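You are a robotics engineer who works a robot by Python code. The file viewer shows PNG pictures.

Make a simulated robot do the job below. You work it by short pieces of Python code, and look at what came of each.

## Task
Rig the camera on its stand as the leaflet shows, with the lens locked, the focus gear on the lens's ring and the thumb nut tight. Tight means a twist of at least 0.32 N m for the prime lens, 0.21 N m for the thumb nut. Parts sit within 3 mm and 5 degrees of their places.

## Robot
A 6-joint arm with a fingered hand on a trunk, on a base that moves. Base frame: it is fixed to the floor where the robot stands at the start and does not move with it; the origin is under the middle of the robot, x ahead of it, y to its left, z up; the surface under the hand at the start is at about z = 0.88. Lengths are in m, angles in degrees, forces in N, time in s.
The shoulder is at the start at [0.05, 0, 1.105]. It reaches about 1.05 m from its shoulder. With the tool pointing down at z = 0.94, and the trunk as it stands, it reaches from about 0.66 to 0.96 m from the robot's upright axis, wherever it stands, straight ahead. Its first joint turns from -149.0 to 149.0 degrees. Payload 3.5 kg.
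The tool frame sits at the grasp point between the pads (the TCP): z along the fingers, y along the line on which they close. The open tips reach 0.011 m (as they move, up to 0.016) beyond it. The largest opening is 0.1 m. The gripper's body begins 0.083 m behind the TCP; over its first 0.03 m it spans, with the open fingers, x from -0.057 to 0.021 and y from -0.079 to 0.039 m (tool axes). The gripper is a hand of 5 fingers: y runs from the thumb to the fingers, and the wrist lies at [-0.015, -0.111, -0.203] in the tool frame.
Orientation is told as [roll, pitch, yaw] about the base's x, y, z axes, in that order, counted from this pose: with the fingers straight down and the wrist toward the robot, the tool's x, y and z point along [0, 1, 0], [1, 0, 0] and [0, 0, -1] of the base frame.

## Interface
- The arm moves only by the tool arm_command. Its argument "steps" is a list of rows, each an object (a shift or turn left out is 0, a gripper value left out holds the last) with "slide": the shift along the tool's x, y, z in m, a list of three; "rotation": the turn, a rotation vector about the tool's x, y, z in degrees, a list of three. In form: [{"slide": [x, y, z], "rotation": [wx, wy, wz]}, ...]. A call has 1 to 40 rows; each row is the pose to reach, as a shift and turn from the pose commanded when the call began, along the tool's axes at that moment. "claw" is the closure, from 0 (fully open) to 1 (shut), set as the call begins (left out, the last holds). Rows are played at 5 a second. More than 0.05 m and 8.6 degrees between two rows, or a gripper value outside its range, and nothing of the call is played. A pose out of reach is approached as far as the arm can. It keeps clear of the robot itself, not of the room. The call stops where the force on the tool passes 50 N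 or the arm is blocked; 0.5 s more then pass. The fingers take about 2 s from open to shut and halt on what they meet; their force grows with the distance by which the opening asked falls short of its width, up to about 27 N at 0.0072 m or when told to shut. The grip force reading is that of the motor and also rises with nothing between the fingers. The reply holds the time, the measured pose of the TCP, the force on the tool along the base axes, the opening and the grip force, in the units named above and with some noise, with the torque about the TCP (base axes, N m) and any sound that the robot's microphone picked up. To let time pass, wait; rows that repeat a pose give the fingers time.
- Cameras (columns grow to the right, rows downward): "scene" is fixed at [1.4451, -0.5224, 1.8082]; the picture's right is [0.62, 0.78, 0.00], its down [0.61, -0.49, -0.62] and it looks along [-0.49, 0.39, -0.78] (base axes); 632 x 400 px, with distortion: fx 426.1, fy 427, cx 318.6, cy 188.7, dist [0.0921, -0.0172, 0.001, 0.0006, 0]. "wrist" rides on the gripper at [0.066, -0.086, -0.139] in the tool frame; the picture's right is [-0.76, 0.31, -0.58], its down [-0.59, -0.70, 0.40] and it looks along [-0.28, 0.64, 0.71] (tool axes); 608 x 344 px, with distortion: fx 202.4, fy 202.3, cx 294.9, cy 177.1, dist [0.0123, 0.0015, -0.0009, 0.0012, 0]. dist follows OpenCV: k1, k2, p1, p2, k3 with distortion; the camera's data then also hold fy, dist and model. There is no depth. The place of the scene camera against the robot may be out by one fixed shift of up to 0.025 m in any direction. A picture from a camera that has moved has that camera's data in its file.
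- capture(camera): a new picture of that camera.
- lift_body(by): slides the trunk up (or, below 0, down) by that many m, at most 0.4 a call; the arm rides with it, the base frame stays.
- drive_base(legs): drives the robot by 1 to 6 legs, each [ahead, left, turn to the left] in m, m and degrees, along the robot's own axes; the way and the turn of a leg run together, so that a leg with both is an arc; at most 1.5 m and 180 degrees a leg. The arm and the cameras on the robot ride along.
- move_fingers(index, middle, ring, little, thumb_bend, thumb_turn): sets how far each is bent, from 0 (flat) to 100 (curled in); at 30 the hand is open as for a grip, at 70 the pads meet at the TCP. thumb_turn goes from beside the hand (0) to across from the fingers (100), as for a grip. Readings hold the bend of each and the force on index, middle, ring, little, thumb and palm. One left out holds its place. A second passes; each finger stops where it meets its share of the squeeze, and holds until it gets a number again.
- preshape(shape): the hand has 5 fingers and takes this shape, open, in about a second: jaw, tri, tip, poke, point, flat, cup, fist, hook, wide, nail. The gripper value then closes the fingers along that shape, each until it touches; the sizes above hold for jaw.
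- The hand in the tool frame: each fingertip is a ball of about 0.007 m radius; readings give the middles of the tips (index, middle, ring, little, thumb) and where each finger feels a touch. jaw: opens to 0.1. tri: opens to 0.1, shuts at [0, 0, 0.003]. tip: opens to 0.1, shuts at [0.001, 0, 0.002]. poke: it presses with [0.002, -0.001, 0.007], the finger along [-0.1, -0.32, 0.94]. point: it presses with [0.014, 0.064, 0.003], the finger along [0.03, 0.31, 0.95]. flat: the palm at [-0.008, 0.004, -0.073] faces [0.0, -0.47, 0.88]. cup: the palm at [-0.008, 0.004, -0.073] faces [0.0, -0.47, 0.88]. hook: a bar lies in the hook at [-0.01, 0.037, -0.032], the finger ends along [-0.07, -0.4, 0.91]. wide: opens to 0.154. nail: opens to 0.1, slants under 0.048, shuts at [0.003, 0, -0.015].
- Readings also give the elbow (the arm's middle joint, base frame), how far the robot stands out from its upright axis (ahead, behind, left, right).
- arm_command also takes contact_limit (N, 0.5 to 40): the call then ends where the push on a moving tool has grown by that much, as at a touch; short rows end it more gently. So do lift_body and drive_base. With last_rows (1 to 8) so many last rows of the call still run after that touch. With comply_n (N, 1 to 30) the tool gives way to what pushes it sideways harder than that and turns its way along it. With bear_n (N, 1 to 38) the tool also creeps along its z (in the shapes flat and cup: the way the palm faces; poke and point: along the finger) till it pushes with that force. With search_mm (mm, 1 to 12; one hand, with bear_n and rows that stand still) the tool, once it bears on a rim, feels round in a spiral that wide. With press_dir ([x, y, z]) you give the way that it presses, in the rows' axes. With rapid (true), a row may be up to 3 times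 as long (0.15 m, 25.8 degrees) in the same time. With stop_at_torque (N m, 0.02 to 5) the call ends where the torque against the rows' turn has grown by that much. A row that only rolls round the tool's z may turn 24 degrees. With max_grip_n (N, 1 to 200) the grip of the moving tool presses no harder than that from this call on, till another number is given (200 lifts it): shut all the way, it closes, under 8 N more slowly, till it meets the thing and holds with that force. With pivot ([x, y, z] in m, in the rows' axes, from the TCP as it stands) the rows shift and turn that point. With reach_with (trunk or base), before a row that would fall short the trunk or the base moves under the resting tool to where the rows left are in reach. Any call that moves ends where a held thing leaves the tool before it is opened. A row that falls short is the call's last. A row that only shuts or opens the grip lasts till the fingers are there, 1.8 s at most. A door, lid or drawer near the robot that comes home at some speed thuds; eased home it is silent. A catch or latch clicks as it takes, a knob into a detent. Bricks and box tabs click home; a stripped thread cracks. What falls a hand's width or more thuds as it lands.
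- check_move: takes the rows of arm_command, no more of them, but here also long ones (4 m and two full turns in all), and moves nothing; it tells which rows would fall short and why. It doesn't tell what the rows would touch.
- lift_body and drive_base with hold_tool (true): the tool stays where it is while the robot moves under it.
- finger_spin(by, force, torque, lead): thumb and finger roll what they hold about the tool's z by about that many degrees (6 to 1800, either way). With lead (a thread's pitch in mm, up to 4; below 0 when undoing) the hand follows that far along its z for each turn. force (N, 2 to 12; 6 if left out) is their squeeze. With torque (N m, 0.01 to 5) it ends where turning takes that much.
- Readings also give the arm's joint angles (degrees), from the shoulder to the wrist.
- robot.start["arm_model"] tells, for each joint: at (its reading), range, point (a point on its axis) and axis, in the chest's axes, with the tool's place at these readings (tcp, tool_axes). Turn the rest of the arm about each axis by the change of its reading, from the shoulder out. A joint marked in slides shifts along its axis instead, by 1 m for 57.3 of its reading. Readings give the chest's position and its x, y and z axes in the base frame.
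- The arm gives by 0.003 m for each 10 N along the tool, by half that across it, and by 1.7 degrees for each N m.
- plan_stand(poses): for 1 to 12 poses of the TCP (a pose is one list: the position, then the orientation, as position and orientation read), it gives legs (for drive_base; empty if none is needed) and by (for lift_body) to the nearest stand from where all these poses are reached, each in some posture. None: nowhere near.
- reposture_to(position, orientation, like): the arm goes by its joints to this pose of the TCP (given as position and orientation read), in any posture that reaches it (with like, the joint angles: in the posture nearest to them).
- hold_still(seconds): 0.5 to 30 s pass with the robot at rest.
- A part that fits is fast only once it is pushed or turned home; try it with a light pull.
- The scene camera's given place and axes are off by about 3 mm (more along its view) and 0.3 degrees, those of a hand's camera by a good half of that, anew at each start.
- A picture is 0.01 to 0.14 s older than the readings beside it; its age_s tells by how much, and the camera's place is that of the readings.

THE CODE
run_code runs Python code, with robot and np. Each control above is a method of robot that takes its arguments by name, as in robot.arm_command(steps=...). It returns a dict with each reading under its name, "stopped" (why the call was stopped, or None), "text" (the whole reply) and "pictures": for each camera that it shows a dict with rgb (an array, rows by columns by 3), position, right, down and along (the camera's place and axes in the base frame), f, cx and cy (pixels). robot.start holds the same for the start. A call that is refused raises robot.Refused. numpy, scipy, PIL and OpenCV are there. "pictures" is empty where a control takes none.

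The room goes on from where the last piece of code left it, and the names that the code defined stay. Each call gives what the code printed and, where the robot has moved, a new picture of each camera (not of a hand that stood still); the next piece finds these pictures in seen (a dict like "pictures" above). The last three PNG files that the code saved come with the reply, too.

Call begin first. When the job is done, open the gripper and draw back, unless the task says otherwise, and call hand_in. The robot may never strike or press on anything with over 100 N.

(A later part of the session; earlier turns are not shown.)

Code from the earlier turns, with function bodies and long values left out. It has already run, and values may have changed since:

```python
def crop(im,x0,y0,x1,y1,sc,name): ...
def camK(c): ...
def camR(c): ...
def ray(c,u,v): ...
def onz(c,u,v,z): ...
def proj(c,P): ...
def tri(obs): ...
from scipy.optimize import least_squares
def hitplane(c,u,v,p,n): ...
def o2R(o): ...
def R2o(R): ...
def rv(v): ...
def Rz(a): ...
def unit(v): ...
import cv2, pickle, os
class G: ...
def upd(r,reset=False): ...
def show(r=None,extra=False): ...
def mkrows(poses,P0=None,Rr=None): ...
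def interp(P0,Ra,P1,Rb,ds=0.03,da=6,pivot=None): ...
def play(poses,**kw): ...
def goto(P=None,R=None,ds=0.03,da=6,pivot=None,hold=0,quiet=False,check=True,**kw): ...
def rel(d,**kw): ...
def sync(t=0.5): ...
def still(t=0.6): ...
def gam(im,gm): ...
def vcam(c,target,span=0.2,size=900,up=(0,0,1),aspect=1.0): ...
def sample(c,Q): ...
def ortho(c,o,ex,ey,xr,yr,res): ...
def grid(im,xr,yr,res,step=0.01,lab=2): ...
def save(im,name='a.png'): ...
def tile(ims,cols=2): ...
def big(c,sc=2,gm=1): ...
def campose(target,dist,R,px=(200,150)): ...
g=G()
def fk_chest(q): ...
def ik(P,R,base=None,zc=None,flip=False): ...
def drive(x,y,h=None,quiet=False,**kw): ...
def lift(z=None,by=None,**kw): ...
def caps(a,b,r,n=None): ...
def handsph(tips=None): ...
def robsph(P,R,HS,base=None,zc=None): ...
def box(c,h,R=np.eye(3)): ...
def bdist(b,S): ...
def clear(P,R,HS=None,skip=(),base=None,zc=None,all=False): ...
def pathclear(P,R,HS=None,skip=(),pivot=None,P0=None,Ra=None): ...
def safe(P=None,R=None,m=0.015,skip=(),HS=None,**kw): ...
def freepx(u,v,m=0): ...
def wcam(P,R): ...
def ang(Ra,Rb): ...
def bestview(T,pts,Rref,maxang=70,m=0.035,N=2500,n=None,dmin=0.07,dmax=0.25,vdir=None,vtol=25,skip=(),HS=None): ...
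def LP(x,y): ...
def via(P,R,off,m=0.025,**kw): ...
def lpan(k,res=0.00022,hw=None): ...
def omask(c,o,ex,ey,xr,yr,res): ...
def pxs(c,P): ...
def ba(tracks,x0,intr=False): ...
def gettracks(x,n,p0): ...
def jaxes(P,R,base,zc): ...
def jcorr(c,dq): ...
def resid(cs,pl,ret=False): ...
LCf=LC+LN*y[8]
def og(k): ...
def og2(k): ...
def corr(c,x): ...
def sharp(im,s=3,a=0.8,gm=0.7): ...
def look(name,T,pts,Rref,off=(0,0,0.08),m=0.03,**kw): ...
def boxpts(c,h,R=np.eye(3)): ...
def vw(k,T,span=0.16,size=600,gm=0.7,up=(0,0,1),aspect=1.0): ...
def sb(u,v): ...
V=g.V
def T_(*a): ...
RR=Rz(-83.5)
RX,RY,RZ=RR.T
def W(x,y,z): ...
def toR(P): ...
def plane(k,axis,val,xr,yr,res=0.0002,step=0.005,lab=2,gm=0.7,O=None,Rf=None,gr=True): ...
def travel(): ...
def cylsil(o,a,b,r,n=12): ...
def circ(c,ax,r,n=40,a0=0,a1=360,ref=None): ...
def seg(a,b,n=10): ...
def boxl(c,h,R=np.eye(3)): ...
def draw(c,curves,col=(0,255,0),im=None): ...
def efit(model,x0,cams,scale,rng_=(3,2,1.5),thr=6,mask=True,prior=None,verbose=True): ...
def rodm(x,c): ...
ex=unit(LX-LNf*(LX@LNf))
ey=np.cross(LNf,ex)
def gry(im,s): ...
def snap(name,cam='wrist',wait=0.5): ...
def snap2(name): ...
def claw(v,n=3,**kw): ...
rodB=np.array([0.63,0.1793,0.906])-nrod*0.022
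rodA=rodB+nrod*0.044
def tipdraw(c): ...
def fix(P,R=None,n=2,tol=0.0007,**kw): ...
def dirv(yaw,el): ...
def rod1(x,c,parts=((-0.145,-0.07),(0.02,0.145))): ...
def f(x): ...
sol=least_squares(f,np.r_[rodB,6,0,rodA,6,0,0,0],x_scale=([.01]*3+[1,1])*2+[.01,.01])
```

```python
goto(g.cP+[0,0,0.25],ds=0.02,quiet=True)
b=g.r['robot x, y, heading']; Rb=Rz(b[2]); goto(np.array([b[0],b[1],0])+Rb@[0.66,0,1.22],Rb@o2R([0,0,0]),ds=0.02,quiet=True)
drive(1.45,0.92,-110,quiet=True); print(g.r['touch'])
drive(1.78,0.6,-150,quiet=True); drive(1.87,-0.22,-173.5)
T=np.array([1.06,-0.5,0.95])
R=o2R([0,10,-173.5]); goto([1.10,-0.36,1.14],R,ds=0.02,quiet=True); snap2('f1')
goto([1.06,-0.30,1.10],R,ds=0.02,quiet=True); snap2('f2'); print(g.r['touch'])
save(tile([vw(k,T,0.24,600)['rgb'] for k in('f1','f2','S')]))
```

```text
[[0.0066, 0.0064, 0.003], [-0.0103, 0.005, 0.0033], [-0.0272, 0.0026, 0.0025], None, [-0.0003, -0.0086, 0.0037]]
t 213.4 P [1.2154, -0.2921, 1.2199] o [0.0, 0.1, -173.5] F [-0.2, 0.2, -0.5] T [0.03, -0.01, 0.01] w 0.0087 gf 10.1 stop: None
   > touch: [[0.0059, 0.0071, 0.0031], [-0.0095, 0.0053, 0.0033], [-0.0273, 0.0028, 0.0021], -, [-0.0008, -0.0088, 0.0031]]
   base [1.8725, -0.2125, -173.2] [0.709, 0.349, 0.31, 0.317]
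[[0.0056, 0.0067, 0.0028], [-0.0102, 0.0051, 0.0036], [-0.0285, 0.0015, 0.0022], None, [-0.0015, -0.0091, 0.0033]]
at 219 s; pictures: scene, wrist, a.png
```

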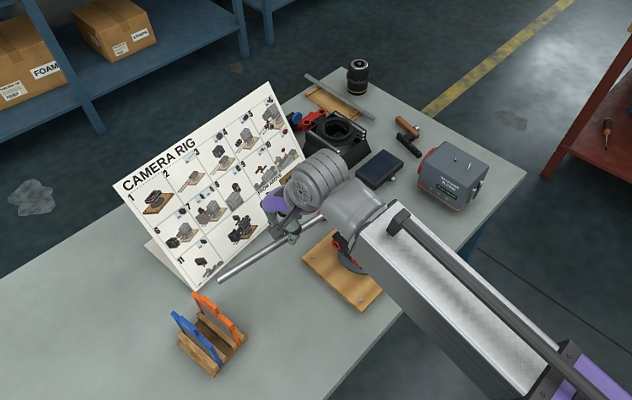

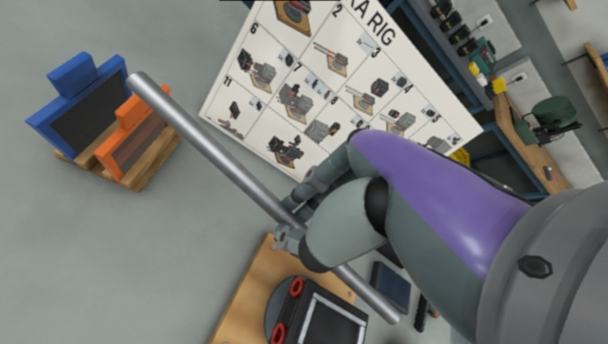

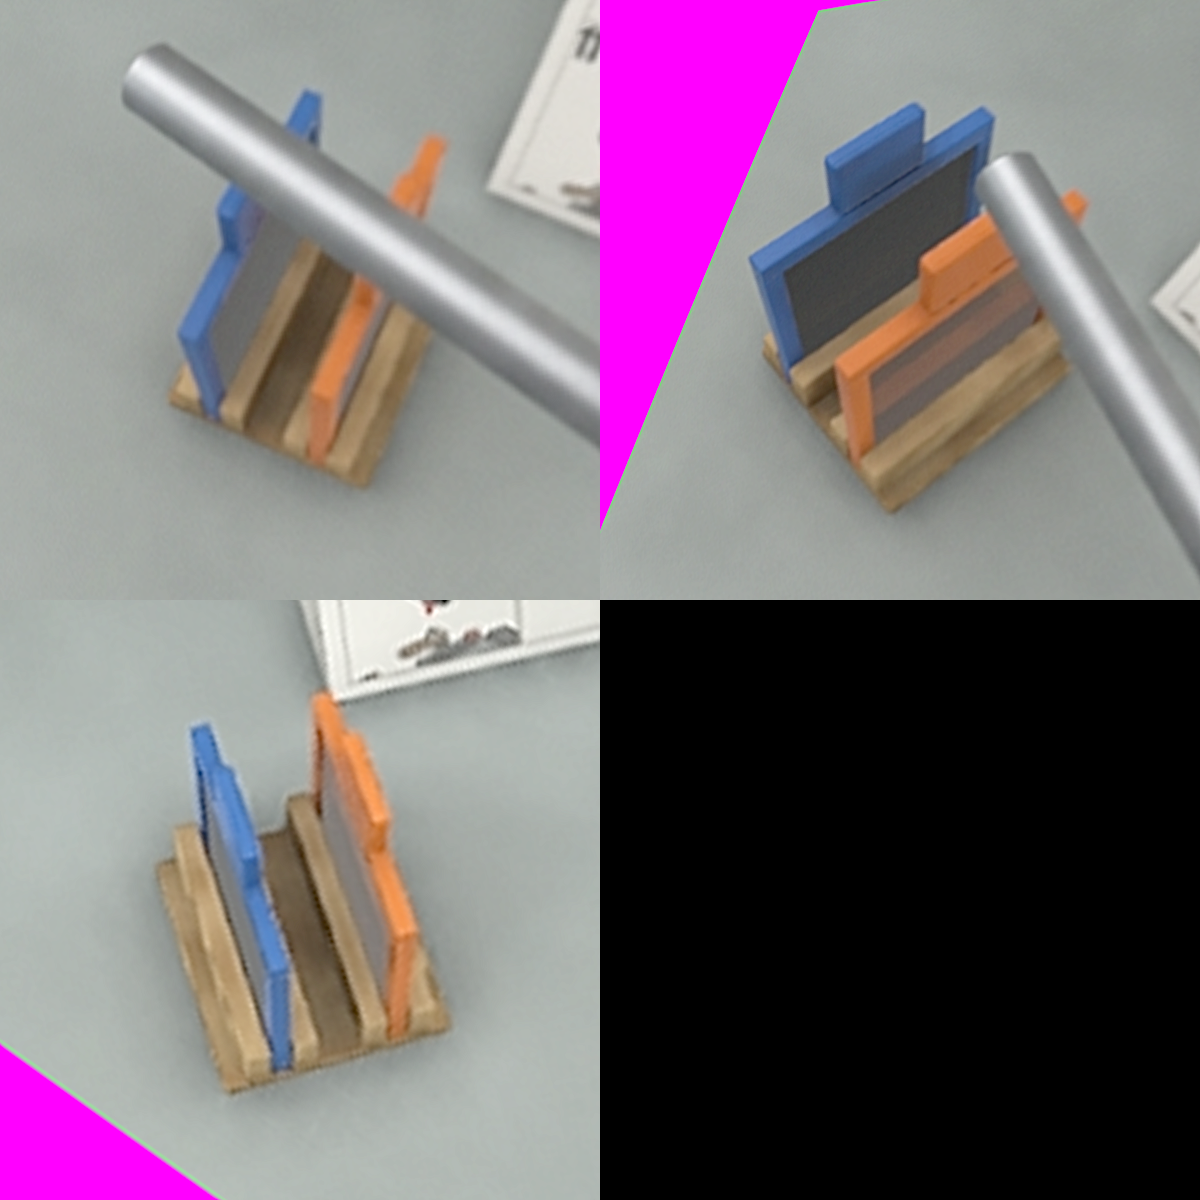

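```python
for n,a in dict(or_near=[('f1',325,394),('f2',246,362),('S',405,332)],or_far=[('f1',436,139),('f2',478,196),('S',322,96)],bl_near=[('f1',189,332),('f2',158,260),('S',278,371)],bl_far=[('f1',312,93),('f2',386,112),('S',202,127)],ortab=[('f1',366,290),('f2',328,260),('S',379,222)],bltab=[('f1',227,213),('f2',232,157),('S',251,256)],base=[('f1',366,487),('f2',294,512),('S',452,428)]).items():
    P=T_(*a); print('   ',n,toR(P))
c=g.snaps['f2']
save(tile([sharp(cv2.resize(c['rgb'][50:120,110:180],None,fx=8,fy=8,interpolation=cv2.INTER_CUBIC)),sharp(cv2.resize(c['rgb'][274:344,350:420],None,fx=8,fy=8,interpolation=cv2.INTER_CUBIC))]))
```

```text
[ 1.0971 -0.4627  0.9992] [array([-2.7, -2.7]), array([-0.8,  3.9]), array([ 0.7, -1.7])]
    or_near [ 0.342  -0.0396  0.9992]
[ 0.9955 -0.487   0.9998] [array([-1.6,  0.2]), array([ 1.3, -0.3]), array([0.7, 0.1])]
    or_far [ 0.3547 -0.1433  0.9998]
[ 1.1084 -0.5116  0.9976] [array([-2.8,  2. ]), array([0.4, 2.2]), array([-1. , -3.6])]
    bl_near [ 0.3919 -0.0339  0.9976]
[ 1.0071 -0.5347  1.0003] [array([-0.6,  0.4]), array([ 1.5, -1.1]), array([0.4, 1.2])]
    bl_far [ 0.4034 -0.1372  1.0003]
[ 1.0664 -0.4699  1.0279] [array([ -1.2, -13.9]), array([-4.5,  8.4]), array([3.7, 2.2])]
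    ortab [ 0.3457 -0.0709  1.0279]
[ 1.0755 -0.5187  1.028 ] [array([-3., -1.]), array([-0.1,  3. ]), array([ 0.5, -2.3])]
    bltab [ 0.3953 -0.0674  1.028 ]
[ 1.0922 -0.4387  0.8832] [array([0.5, 0.8]), array([-0.7,  1.4]), array([-1.9, -1.6])]
    base [ 0.3176 -0.0417  0.8832]
at 219 s; pictures: a.png
```

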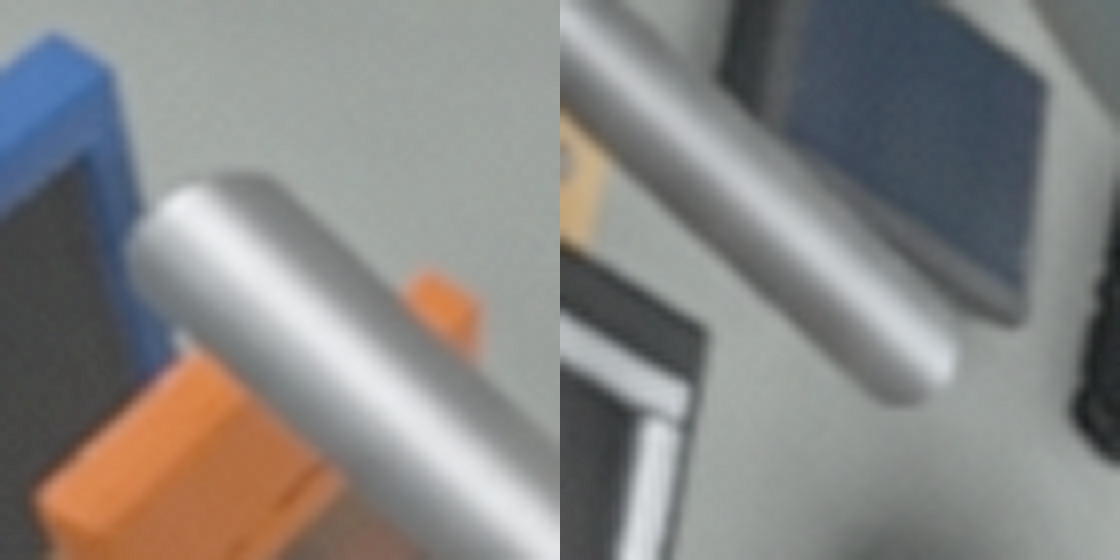

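```python
g.obs['filt']=box(W(0.373,-0.089,0.94),[0.045,0.054,0.06],Rz(-76.5)); g.obs['filt2']=box(W(0.373,-0.089,1.01),[0.03,0.022,0.02],Rz(-76.5))
g.obs['stand']=box(W(0,0,0.938),[0.066,0.044,0.058],RR); g.obs['board']=box(W(-0.005,0,0.889),[0.12,0.095,0.01],RR)
g.obs['nut']=box([0.9625,-0.1228,0.895],[0.016,0.016,0.016])
def rodh(x,c,parts=None,ends=True):
    P,R=c['tP'],c['tR']; m=P+R@x[:3]; d=R@dirv(x[3],x[4]); o=c['position']; out=[]
    scene=c['f']>400 and 'sceneview' in c or c['rgb'].shape[1]==632
    if scene: m=m+c['right']*x[6]+c['down']*x[7]
    for a,b in (c.get('parts') or ((-0.143,-0.06),(0.03,0.143))): out+=cylsil(o,m+d*a,m+d*b,x[5],25)
    for s in (c.get('ends',(1,-1))):
        e=m+d*s*0.149; out.append(circ(e,d,x[5]-0.0005,7,-45,45,ref=o-e))
    return out
def nomask(c): return c
def fitrod(ks,x0,**kw):
    cams=[g.snaps[k] for k in ks]
    return efit(rodh,x0,cams,[.002,.001,.001,2,2,.0003,.002,.002],mask=False,**kw)
c=g.snaps['f2']; cs=g.snaps['f2s']; cs['parts']=((0.04,0.143),); cs['ends']=(1,)
def f(x):
    d=g.R@dirv(x[3],x[4]); m=g.P+g.R@x[:3]
    return np.r_[proj(c,m+d*.15)[0]-[135.5,78.5],proj(c,m-d*.15)[0]-[394.5,320],(x[1:3]-[-0.001,0.003])*2000]
x0=least_squares(f,[0,0,0,8,0],x_scale=[.01]*3+[1,1]); print(x0.x,x0.fun)
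xh=fitrod(['f1','f2'],np.r_[x0.x,0.0072,0,0],prior=np.array([.1,1,1,.1,.1,.1,1,1]))
xh2=fitrod(['f1','f2','f2s'],xh,prior=np.array([.1,1,1,.1,.1,.1,1,1]))
c1=vw('f2',g.P,0.45,700);c2=vw('f2s',g.P+g.R@[0.05,0,0],0.3,500)
save(tile([draw(c1,rodh(xh,c)),draw(c2,rodh(xh,cs))]))
```

```text
[ 0.0009 -0.0017  0.0038  8.3977 -0.9805] [ 0.6009 -1.3683  1.6881 -1.132  -1.388   1.5076]
fit [ 0.0002 -0.0017  0.0053  7.8625 -1.7968  0.0074  0.      0.    ] n 201 med 0.46
fit [ 0.     -0.0018  0.0053  7.8859 -1.7668  0.0073  0.     -0.0002] n 250 med 0.42
at 219 s; pictures: a.png
```

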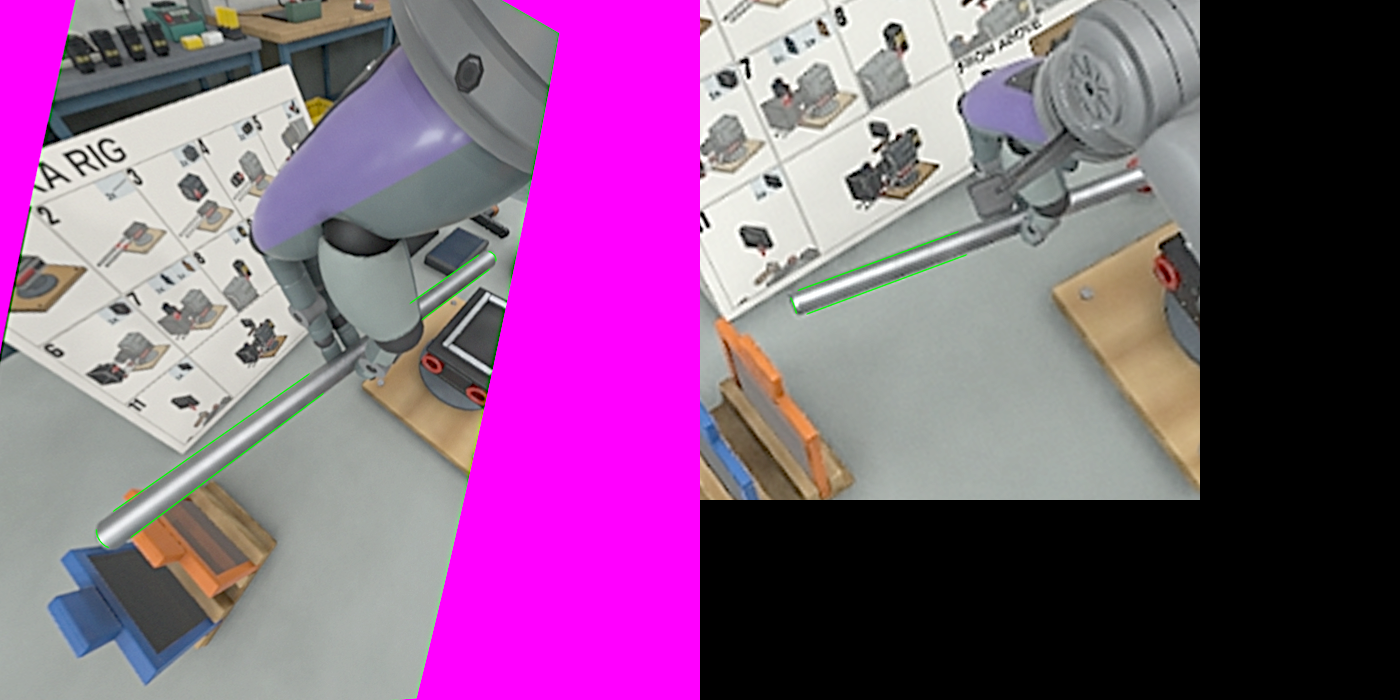

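```python
def align(a,b):
    a=unit(a);b=unit(b);ax=np.cross(a,b); s=np.linalg.norm(ax)
    return np.eye(3) if s<1e-9 else rv(ax/s*np.degrees(np.arctan2(s,a@b)))
TZ=0.9693;TX=0.066
def rodpose(xh,tip,yaw=0,el=0,Rn=o2R([0,0,-173.5])):
    d=dirv(xh[3],xh[4]); R=align(Rn@d,RR@dirv(yaw,el))@Rn; return np.array(tip)-R@(xh[:3]-d*0.15),R
def rodtip(xh): return g.P+g.R@(xh[:3]-dirv(xh[3],xh[4])*0.15)
P,R=rodpose(xh,W(TX+0.02,-0.01,TZ),4); print(clear(P,R,all=True),ik(P,R))
goto(P+[0,0,0.10],R,ds=0.02,quiet=True); goto(P,R,ds=0.015,quiet=True)
P,R=rodpose(xh,W(TX+0.012,-0.03,TZ),2.5); goto(P,R,ds=0.005,quiet=True,contact_limit=3); fix(P,R)
snap2('i1'); print(toR(rodtip(xh)),g.r['mean force'])
def standl(o=None):
    out=[]
    for y in(0.03,-0.03): out+=[circ(W(TX,y,TZ),RX,0.013),circ(W(TX-0.0015,y,TZ),RX,0.0077)]
    p=[W(a*0.052,b*0.032,0.9957) for a,b in((1,1),(1,-1),(-1,-1),(-1,1),(1,1))]
    return out+[seg(p[i],p[i+1]) for i in range(4)]
c1=vw('i1',W(TX,-0.01,TZ),0.12,700);c2=vw('i1s',W(0.2,-0.03,TZ),0.4,500)
save(tile([draw(c1,rodh(xh,g.snaps['i1'])+standl()),draw(c2,rodh(xh,g.snaps['i1s'])+standl())]))
```

```text
{'filt': 0.061, 'table': 0.083, 'filt2': 0.085, 'board': 0.113} (array([ -1.8,  87.7,   0. ,   7.2,   5.6, -51. , -12.4]), True)
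[ 0.0786 -0.0296  0.97  ] [-0.15, 0.02, -0.87]
at 224 s; pictures: scene, wrist, a.png
```

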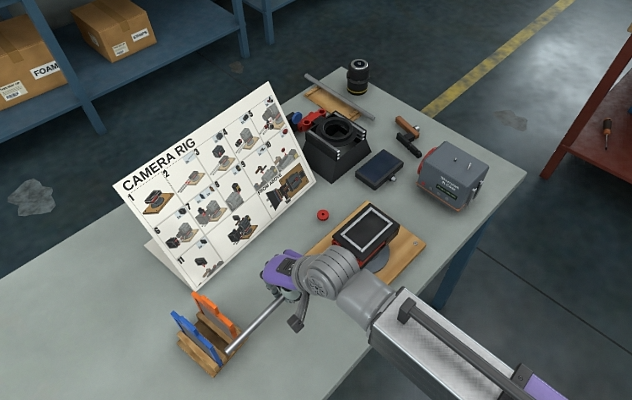

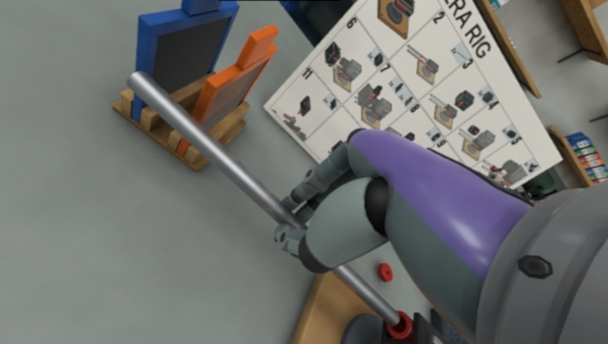

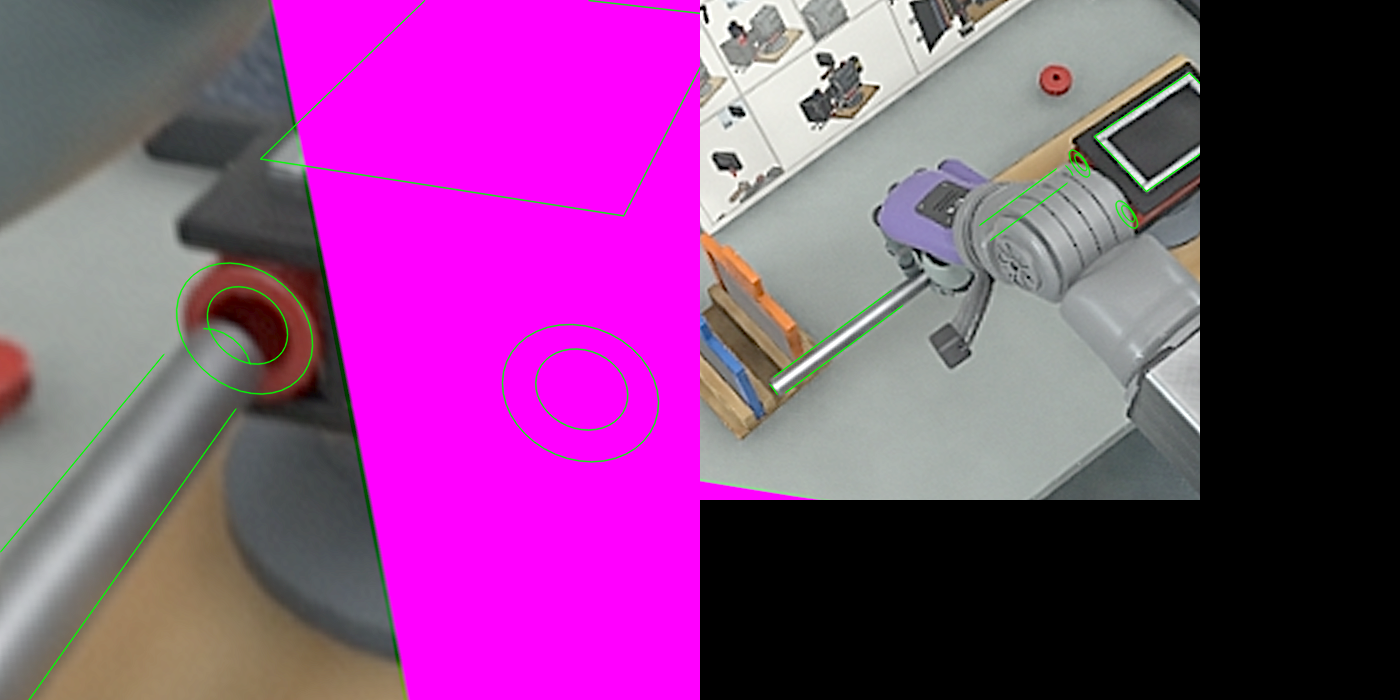

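```python
pr=np.array([.1,2,2,.1,.1,.1,1,1])
cs=g.snaps['i1s']; cs['parts']=((0.04,0.143),); cs['ends']=(1,)
xh=fitrod(['i1','i1s'],xh,prior=pr); print(toR(rodtip(xh)))
P,R=rodpose(xh,W(TX+0.005,-0.03,TZ),1.5); goto(g.cP+P-g.P,R@g.R.T@g.cR,ds=0.003,quiet=True,contact_limit=3,hold=1); print(toR(rodtip(xh)))
snap('i2')
r=goto(g.cP-RX*0.012,ds=0.002,contact_limit=3,hold=2); print(toR(rodtip(xh)))
snap('i3')
save(tile([draw(vw(k,W(TX,-0.03,TZ),0.07,500),rodh(xh,g.snaps[k])+standl()) for k in('i2','i3')]))
```

```text
fit [ 0.     -0.0029  0.0048  8.1633 -1.6298  0.0075  0.0032  0.0028] n 152 med 0.14
[ 0.0782 -0.0278  0.971 ]
[ 0.0712 -0.0301  0.9697]
t 227.3 P [1.0939, -0.3377, 0.9744] o [-1.4, 0.1, -163.7] F [0.3, -2.4, 0.0] T [0.02, 0.01, 0.01] w 0.0105 gf 10.0 stop: stopped in row 4: the force on the tool changed by as much as was asked; the commanded pose now lies on the row's line, as far along as the tool got
   > touch: [[0.0069, 0.0072, 0.0029], [-0.0093, 0.0049, 0.0045], [-0.0273, 0.0015, 0.0021], -, [-0.0007, -0.0098, 0.003]]
   > joints allow a turn about the tool's z of: [140.0, -110.0]
   > stopped in row 4: the force on the tool changed by as much as was asked; the commanded pose now lies on the row's line, as far along as the tool got
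[ 0.0669 -0.0301  0.969 ]
at 228 s; pictures: scene, wrist, a.png
```

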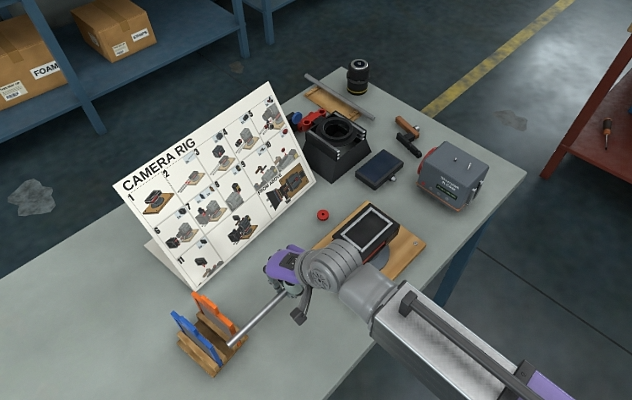

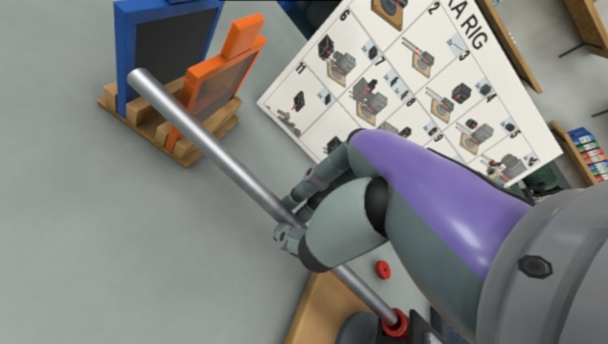

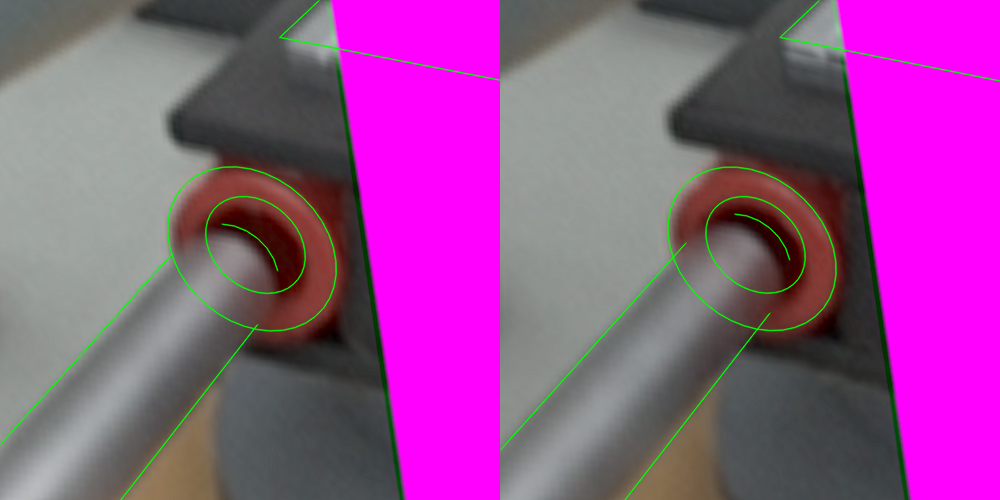

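```python
def tubem(x,c):
    o=W(TX,-0.03+x[0],TZ+x[1]); v=c['position']-o
    return [circ(o,RX,0.013,24,-150,-20)+0, circ(o,RX,0.013,14,-20,70), circ(o-RX*0.0015,RX,0.0077,16,-120,30)]
c=g.snaps['i3']; x=efit(tubem,[0,0],[c],[.001,.001],mask=False,rng_=(2,1.5))
c1=vw('i3',W(TX,-0.03,TZ),0.05,600,gm=0.6)
save(tile([c1['rgb'],draw(c1,tubem(x,c)+[circ(W(TX,-0.03+x[0],TZ+x[1]),RX,0.0075)]+cylsil(c['position'],W(TX,-0.03+x[0],TZ+x[1]),W(TX+0.05,-0.03+x[0]+0.0013,TZ+x[1]),0.0075))]))
```

```text
fit [ 0.0003 -0.0005] n 56 med 0.27
at 228 s; pictures: a.png
```

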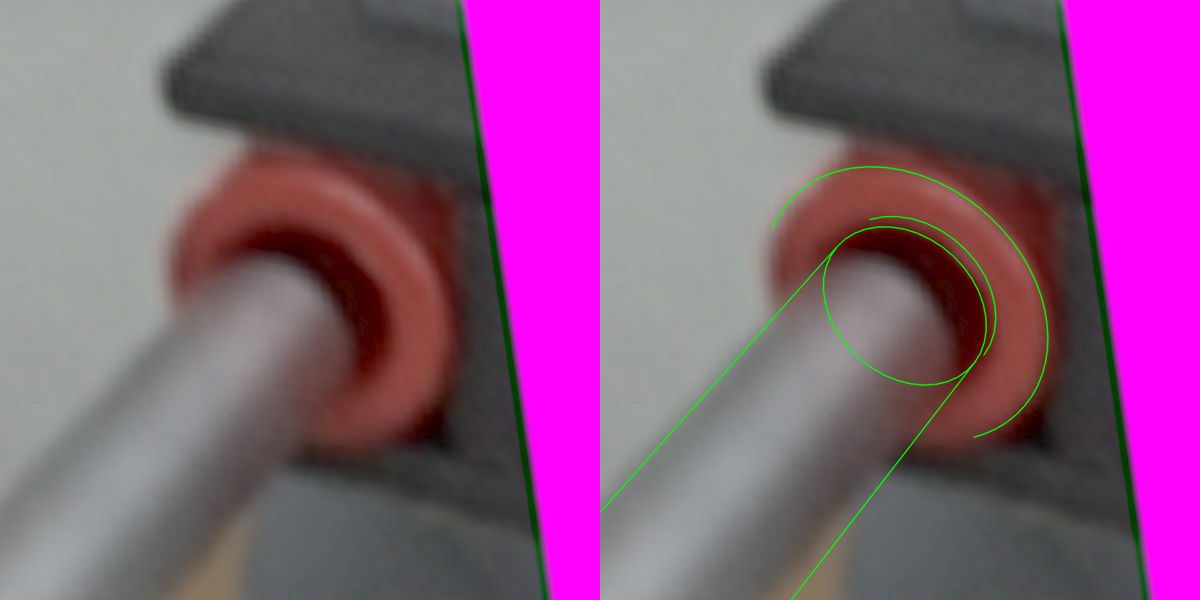

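```python
def rinfo(): print('tip',toR(rodtip(xh)),'F',(RR.T@np.array(g.r.get('mean force',g.r['contact_force']))).round(2),'T',(RR.T@g.r['torque']).round(2),g.r['stopped'] and 'STOP')
goto(g.cP+RX*0.004,quiet=True); goto(g.cP+RY*0.0015+RZ*0.002,quiet=True,hold=1); rinfo()
r=play(interp(g.cP,g.cR,g.cP-RX*0.014,g.cR,0.002),contact_limit=3); rinfo()
snap('i4'); rinfo()
save(tile([draw(vw(k,W(TX,-0.03,TZ),0.05,500,gm=0.6),standl()[:4]) for k in('i4',)]))
```

```text
tip [ 0.0715 -0.0282  0.9722] F [-0.04  0.51 -0.5 ] T [-0.   -0.02 -0.03] None
tip [ 0.0591 -0.0285  0.9694] F [-0.81 -0.91 -0.5 ] T [ 0.    0.   -0.02] None
tip [ 0.0611 -0.0288  0.9712] F [ 0.1   0.16 -0.8 ] T [-0.04  0.   -0.04] None
at 232 s; pictures: scene, wrist, a.png
```

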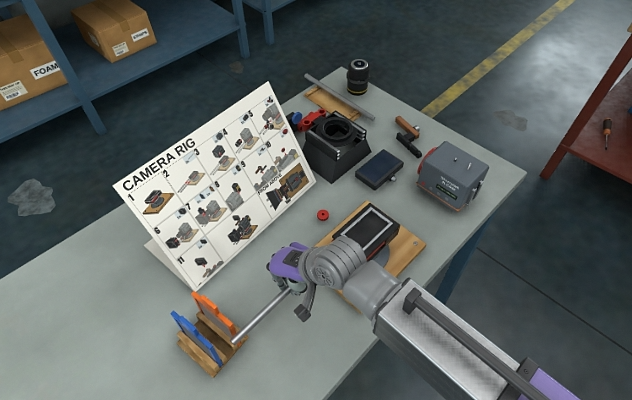

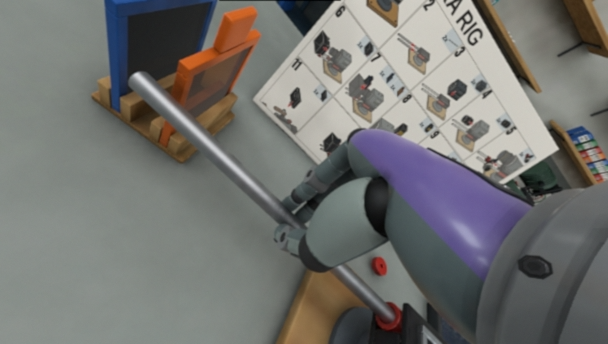

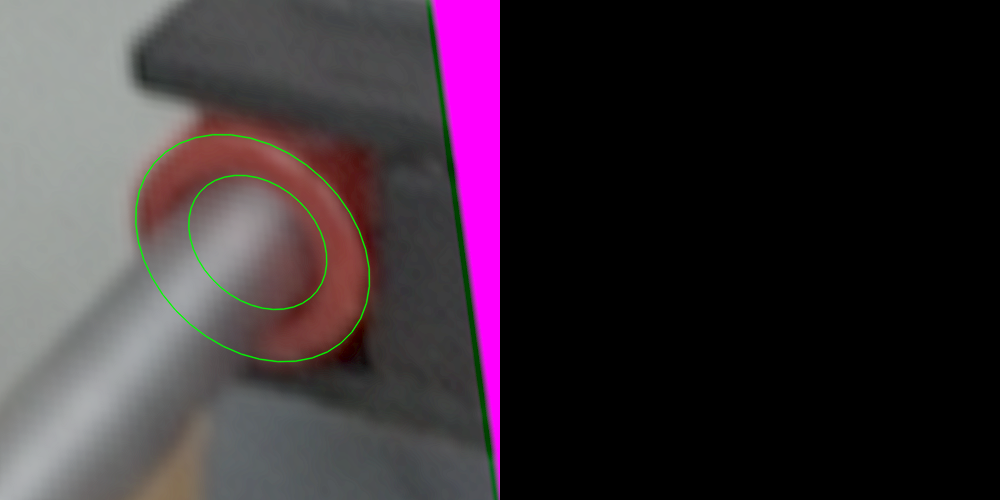

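```python
gp=np.array([0,-0.002,0.004])
def gpt(): return toR(g.P+g.R@gp)
print(gpt())
def push(dX,Yt,Zt,dyaw=0,lim=4,ds=0.003):
    q=gpt(); R=Rz(dyaw)@g.cR; P=g.cP+RR@[dX,Yt-q[1],Zt-q[2]]
    r=play(interp(g.cP,g.cR,P,R,ds,0.5),contact_limit=lim); still(0.5); print('grip',gpt(),end=' '); rinfo(); return r
r=push(-0.012,-0.0275,0.9695,-0.5)
if not r['stopped']: r=push(-0.012,-0.029,0.969,-0.5)
if not r['stopped']: r=push(-0.02,-0.030,0.969,-0.4)
snap2('i5')
```

```text
[ 0.2112 -0.0254  0.9726]
grip [ 0.1955 -0.0287  0.9707] tip [ 0.0453 -0.0308  0.9696] F [-0.15  0.24 -0.63] T [-0.01  0.02  0.  ] None
grip [ 0.184 -0.029  0.969] tip [ 0.0338 -0.0298  0.968 ] F [2.47 0.11 0.37] T [-0.03 -0.01  0.03] None
grip [ 0.1818 -0.0292  0.969 ] tip [ 0.0317 -0.03    0.9682] F [1.07 0.12 1.63] T [-0.01  0.02  0.  ] None
at 238 s; pictures: scene, wrist
```

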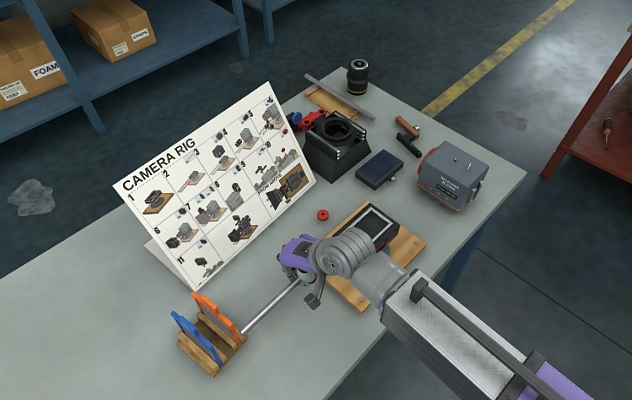

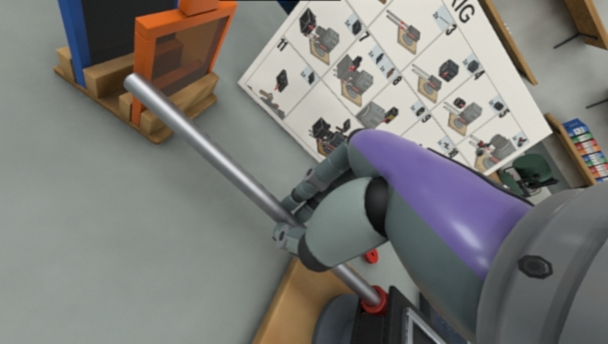

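```python
goto(g.cP+RZ*0.0012,quiet=True,hold=2); rinfo()
def fpush(d,lim=5,ds=0.003,k=0.0004):
    F=RR.T@np.array(g.r.get('mean force',g.r['contact_force']))-[0,0,-g.wt]
    r=play(interp(g.cP,g.cR,g.cP+RR@[d,np.clip(F[1]*k,-.001,.001),np.clip(F[2]*k,-.001,.001)],g.cR,ds),contact_limit=lim); st=r['stopped']; still(0.5); print('grip',gpt(),st and 'STOP',end=' '); rinfo(); return st
g.wt=0.65
for i in range(4):
    if fpush(-0.01): break
snap2('i6')
```

```text
tip [ 0.0319 -0.0296  0.9685] F [ 0.47 -1.11  0.94] T [-0.01 -0.03 -0.05] None
grip [ 0.1713 -0.0288  0.9688] None tip [ 0.0212 -0.0293  0.9674] F [ 2.62 -0.03 -0.04] T [ 0.01 -0.   -0.03] None
grip [ 0.1658 -0.0289  0.9708] None tip [ 0.0156 -0.0295  0.9695] F [ 5.97 -1.1   2.  ] T [-0.03 -0.02  0.02] None
grip [ 0.1531 -0.0285  0.9721] STOP tip [ 0.003  -0.0288  0.9707] F [3.13 0.89 5.03] T [ 0.01 -0.03 -0.03] None
at 245 s; pictures: scene, wrist
```

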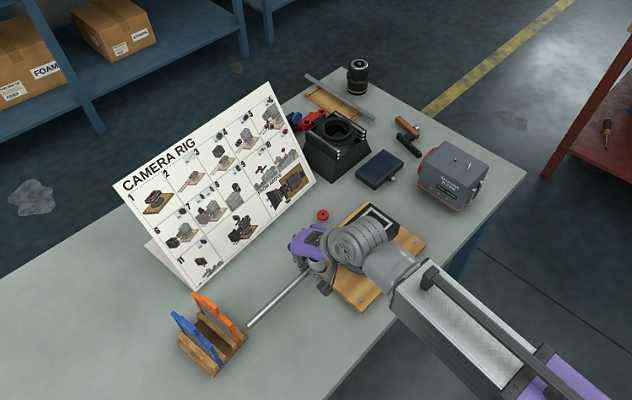

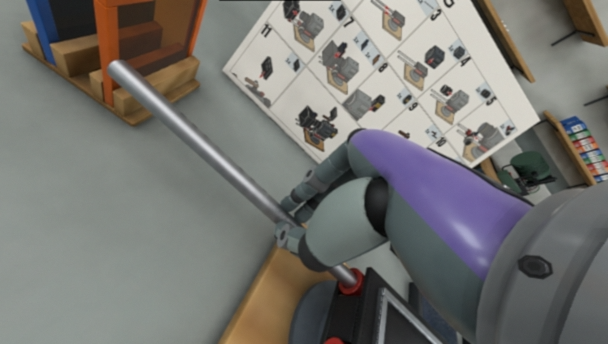

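```python
print(g.r['touch'],g.r['finger forces'],g.r['fingertips'])
claw(0.72,6); show(); snap2('i7')
def rodw(x,c):
    a=W(x[0],x[1],x[2]); b=W(TX,x[3],TZ); d=unit(b-a); o=c['position']
    return cylsil(o,a+d*0.006,a+d*0.11,0.0074,25)+[circ(a+d*0.001,d,0.007,7,-45,45,ref=o-a)]
E=T_((g.snaps['i7'],112,66),(g.snaps['i7s'],249,325)); print(toR(E))
x=efit(rodw,np.r_[toR(E),-0.03],[g.snaps['i7'],g.snaps['i7s']],[.002]*3+[.0001],mask=False,prior=np.array([.1,.1,.1,3]))
save(tile([draw(vw(k,W(0.27,-0.03,TZ),0.2,500),rodw(x,g.snaps[k])) for k in('i7','i7s')]))
```

```text
[[0.0068, 0.0062, 0.0046], [-0.0096, 0.0044, 0.0044], None, None, [0.0003, -0.0072, 0.0048]] [3.6, 1.0, 0.0, 0.1, 5.6, 0.0] [[0.0064, 0.0118, 0.0035], [-0.0102, 0.0101, 0.0033], [-0.0279, 0.0062, -0.0001], [-0.0418, 0.0083, -0.0124], [0.0009, -0.0113, 0.0022]]
t 248.4 P [1.0839, -0.2727, 0.978] o [-1.5, 0.2, -164.7] F [0.09, -0.05, 0.71] T [0.01, -0.03, -0.01] w 0.0279 gf 0.1 stop: None
   > joints allow a turn about the tool's z of: [140.0, -110.0]
[ 1.11   -0.4338  0.9711] [array([ 2.2, -0.6]), array([0.3, 0.6])]
[ 0.3147 -0.0235  0.9711]
fit [ 0.319  -0.0276  0.964  -0.03  ] n 85 med 0.31
at 249 s; pictures: scene, wrist, a.png
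```

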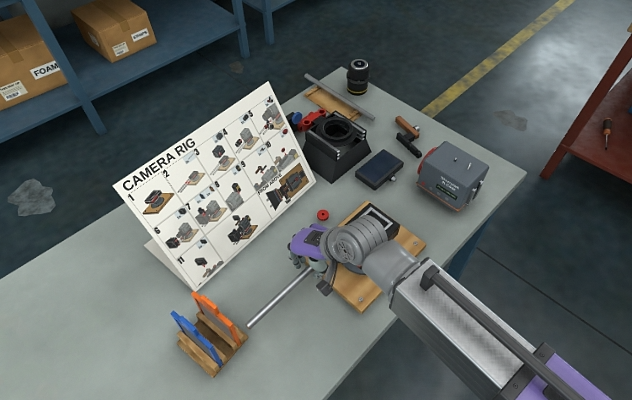

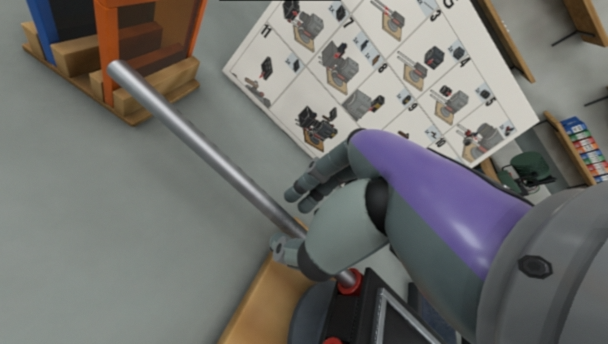

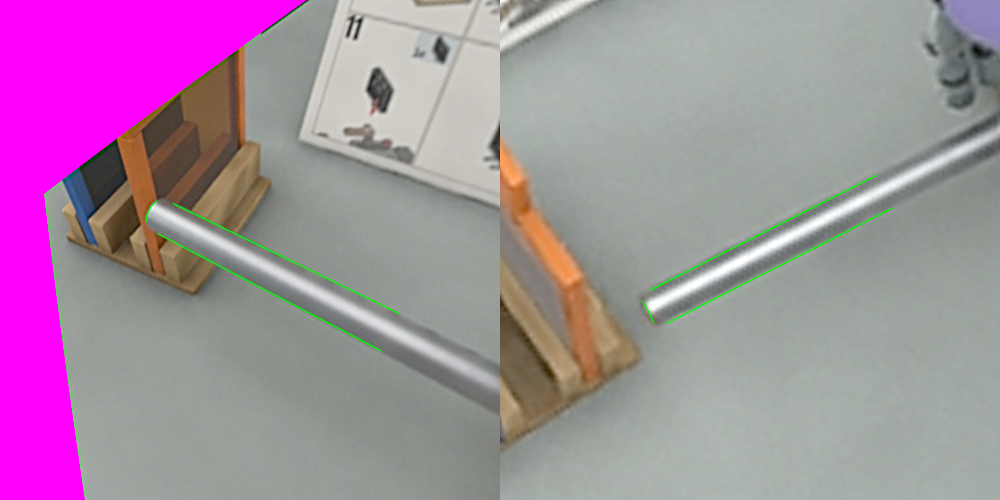

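```python
gp=np.array([0,-0.002,0.001]); print(gpt())
P=W(0.225,-0.029,0.9665)-g.cR@gp
goto(g.cP+(P-g.P),ds=0.01,contact_limit=4,quiet=True,hold=1); fix(P); print(gpt())
claw(1.0,8,max_grip_n=11); print(g.r['touch'],g.r['finger forces']); rinfo()
goto(g.cP+RZ*0.002,quiet=True,hold=3); print(gpt()); rinfo()
g.wt=0.4
for i in range(3):
    if fpush(-0.008,k=0.0003): break
    print(g.r['touch'])
snap2('i8')
```

```text
[ 0.1514 -0.0291  0.9769]
[ 0.2262 -0.0294  0.9663]
[[0.0076, 0.0097, -0.0006], [-0.0101, 0.0058, 0.0016], [-0.0273, 0.0034, 0.0003], None, [0.0, -0.0058, 0.0012]] [4.1, 3.0, 3.2, 0.1, 10.0, 0.0]
tip [ 0.0759 -0.0303  0.9613] F [-0.05  0.12 -0.11] T [-0.01  0.01  0.06] None
[ 0.2272 -0.0285  0.969 ]
tip [ 0.077  -0.0293  0.9641] F [ 0.18  0.15 -0.13] T [-0.02  0.02  0.08] None
grip [ 0.2187 -0.0288  0.9673] None tip [ 0.0685 -0.0297  0.9626] F [ 1.41  0.23 -0.95] T [ 0.01 -0.01  0.06] None
[[0.0067, 0.0087, -0.0008], [-0.0095, 0.0045, 0.0012], [-0.0272, 0.0025, 0.0006], None, [0.0003, -0.0063, 0.0011]]
grip [ 0.2113 -0.0283  0.9687] None tip [ 0.0611 -0.0291  0.9637] F [ 1.89  0.69 -1.84] T [ 0.05 -0.05  0.06] None
[[0.0075, 0.0077, -0.001], [-0.0091, 0.0046, 0.0003], [-0.0265, 0.0032, 0.0004], None, [-0.0002, -0.0075, 0.0011]]
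grip [ 0.2024 -0.0293  0.9684] None tip [ 0.0522 -0.0301  0.9634] F [ 1.38  0.41 -2.05] T [-0.01 -0.02  0.03] None
[[0.0065, 0.008, -0.0007], [-0.0103, 0.0051, 0.0013], [-0.0263, 0.0032, 0.0], None, [0.0, -0.0073, 0.0017]]
at 262 s; pictures: scene, wrist
```

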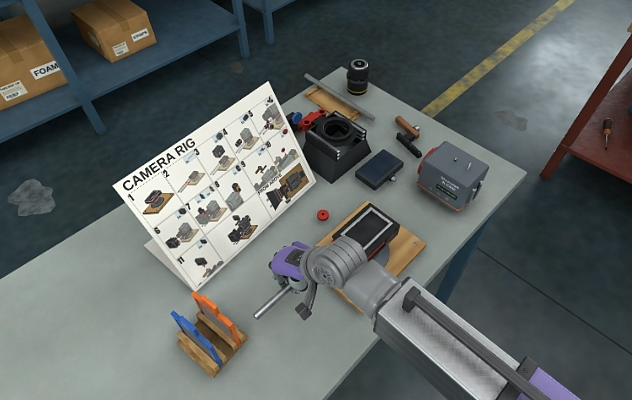

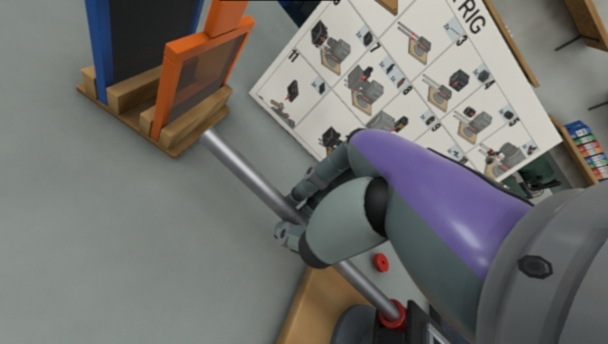

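```python
def rodend(k):
    c=g.snaps[k]; cs=g.snaps[k+'s']
    best=None
    x=efit(rodw2,np.r_[g.endguess,-0.03],[c,cs],[.002]*3+[.0001],mask=False,prior=np.array([.1,.5,.5,3]),verbose=False,rng_=(4,2,1.5)); return x[:3]
def rodw2(x,c):
    a=W(x[0],x[1],x[2]); b=W(TX,g.ty,TZ); d=unit(b-a); o=c['position']
    return cylsil(o,a+d*0.006,a+d*0.04,0.0074,12)+[circ(a+d*0.001,d,0.007,7,-45,45,ref=o-a)]
g.ty=-0.03; g.endguess=[0.294,-0.029,0.968]; print(rodend('i8'))
for i in range(4):
    st=fpush(-0.005,k=0.0003,ds=0.002); snap2('i9'); g.endguess[0]=gpt()[0]+0.093; print('   end',rodend('i9'))
    if st or (RR.T@g.r['mean force'])[0]>4: break
```

```text
[ 0.2975 -0.03    0.966 ]
grip [ 0.1973 -0.0283  0.9679] None tip [ 0.0471 -0.0292  0.9629] F [ 0.01 -0.6  -1.11] T [ 0.02 -0.01  0.07] None
   end [ 0.291  -0.0307  0.9688]
grip [ 0.1926 -0.0283  0.9679] None tip [ 0.0424 -0.0291  0.9633] F [ 1.27 -0.43 -1.06] T [-0.02  0.02  0.02] None
   end [ 0.2854 -0.0301  0.9683]
grip [ 0.1883 -0.0286  0.9666] None tip [ 0.0381 -0.0294  0.9617] F [ 4.67  0.93 -4.27] T [0.01 0.02 0.03] None
   end [ 0.2805 -0.0462  0.9431]
at 268 s; pictures: scene, wrist
```

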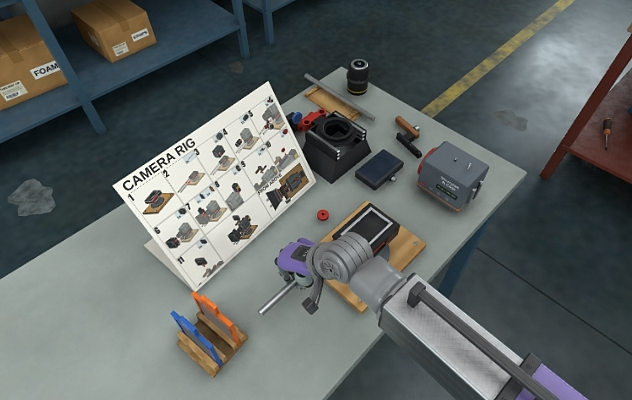

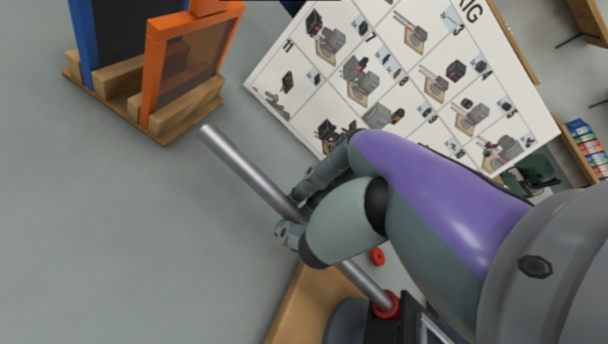

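```python
claw(0.72,6); show(); snap2('i10'); g.endguess=[0.285,-0.03,0.968]; print(rodend('i10'))
c=g.snaps['Ltop']; xr=(0.045,0.215);yr=(-0.152,-0.06);res=0.00015
im=sharp(ortho(c,LCf,ex,ey,xr,yr,res),4,1.0,0.7); save(im,'a.png')
save(tile([plane('s2','z',0.8985,(-0.14,0.14),(-0.11,0.11),0.0004,0.01)]),'b.png')
```

```text
t 271.1 P [1.09, -0.3096, 0.965] o [-1.2, 0.0, -164.8] F [-0.01, -0.24, -0.66] T [0.02, -0.01, -0.02] w 0.0273 gf 0.0 stop: None
   > joints allow a turn about the tool's z of: [140.0, -110.0]
[ 0.2864 -0.029   0.968 ]
at 272 s; pictures: scene, wrist, a.png, b.png
```

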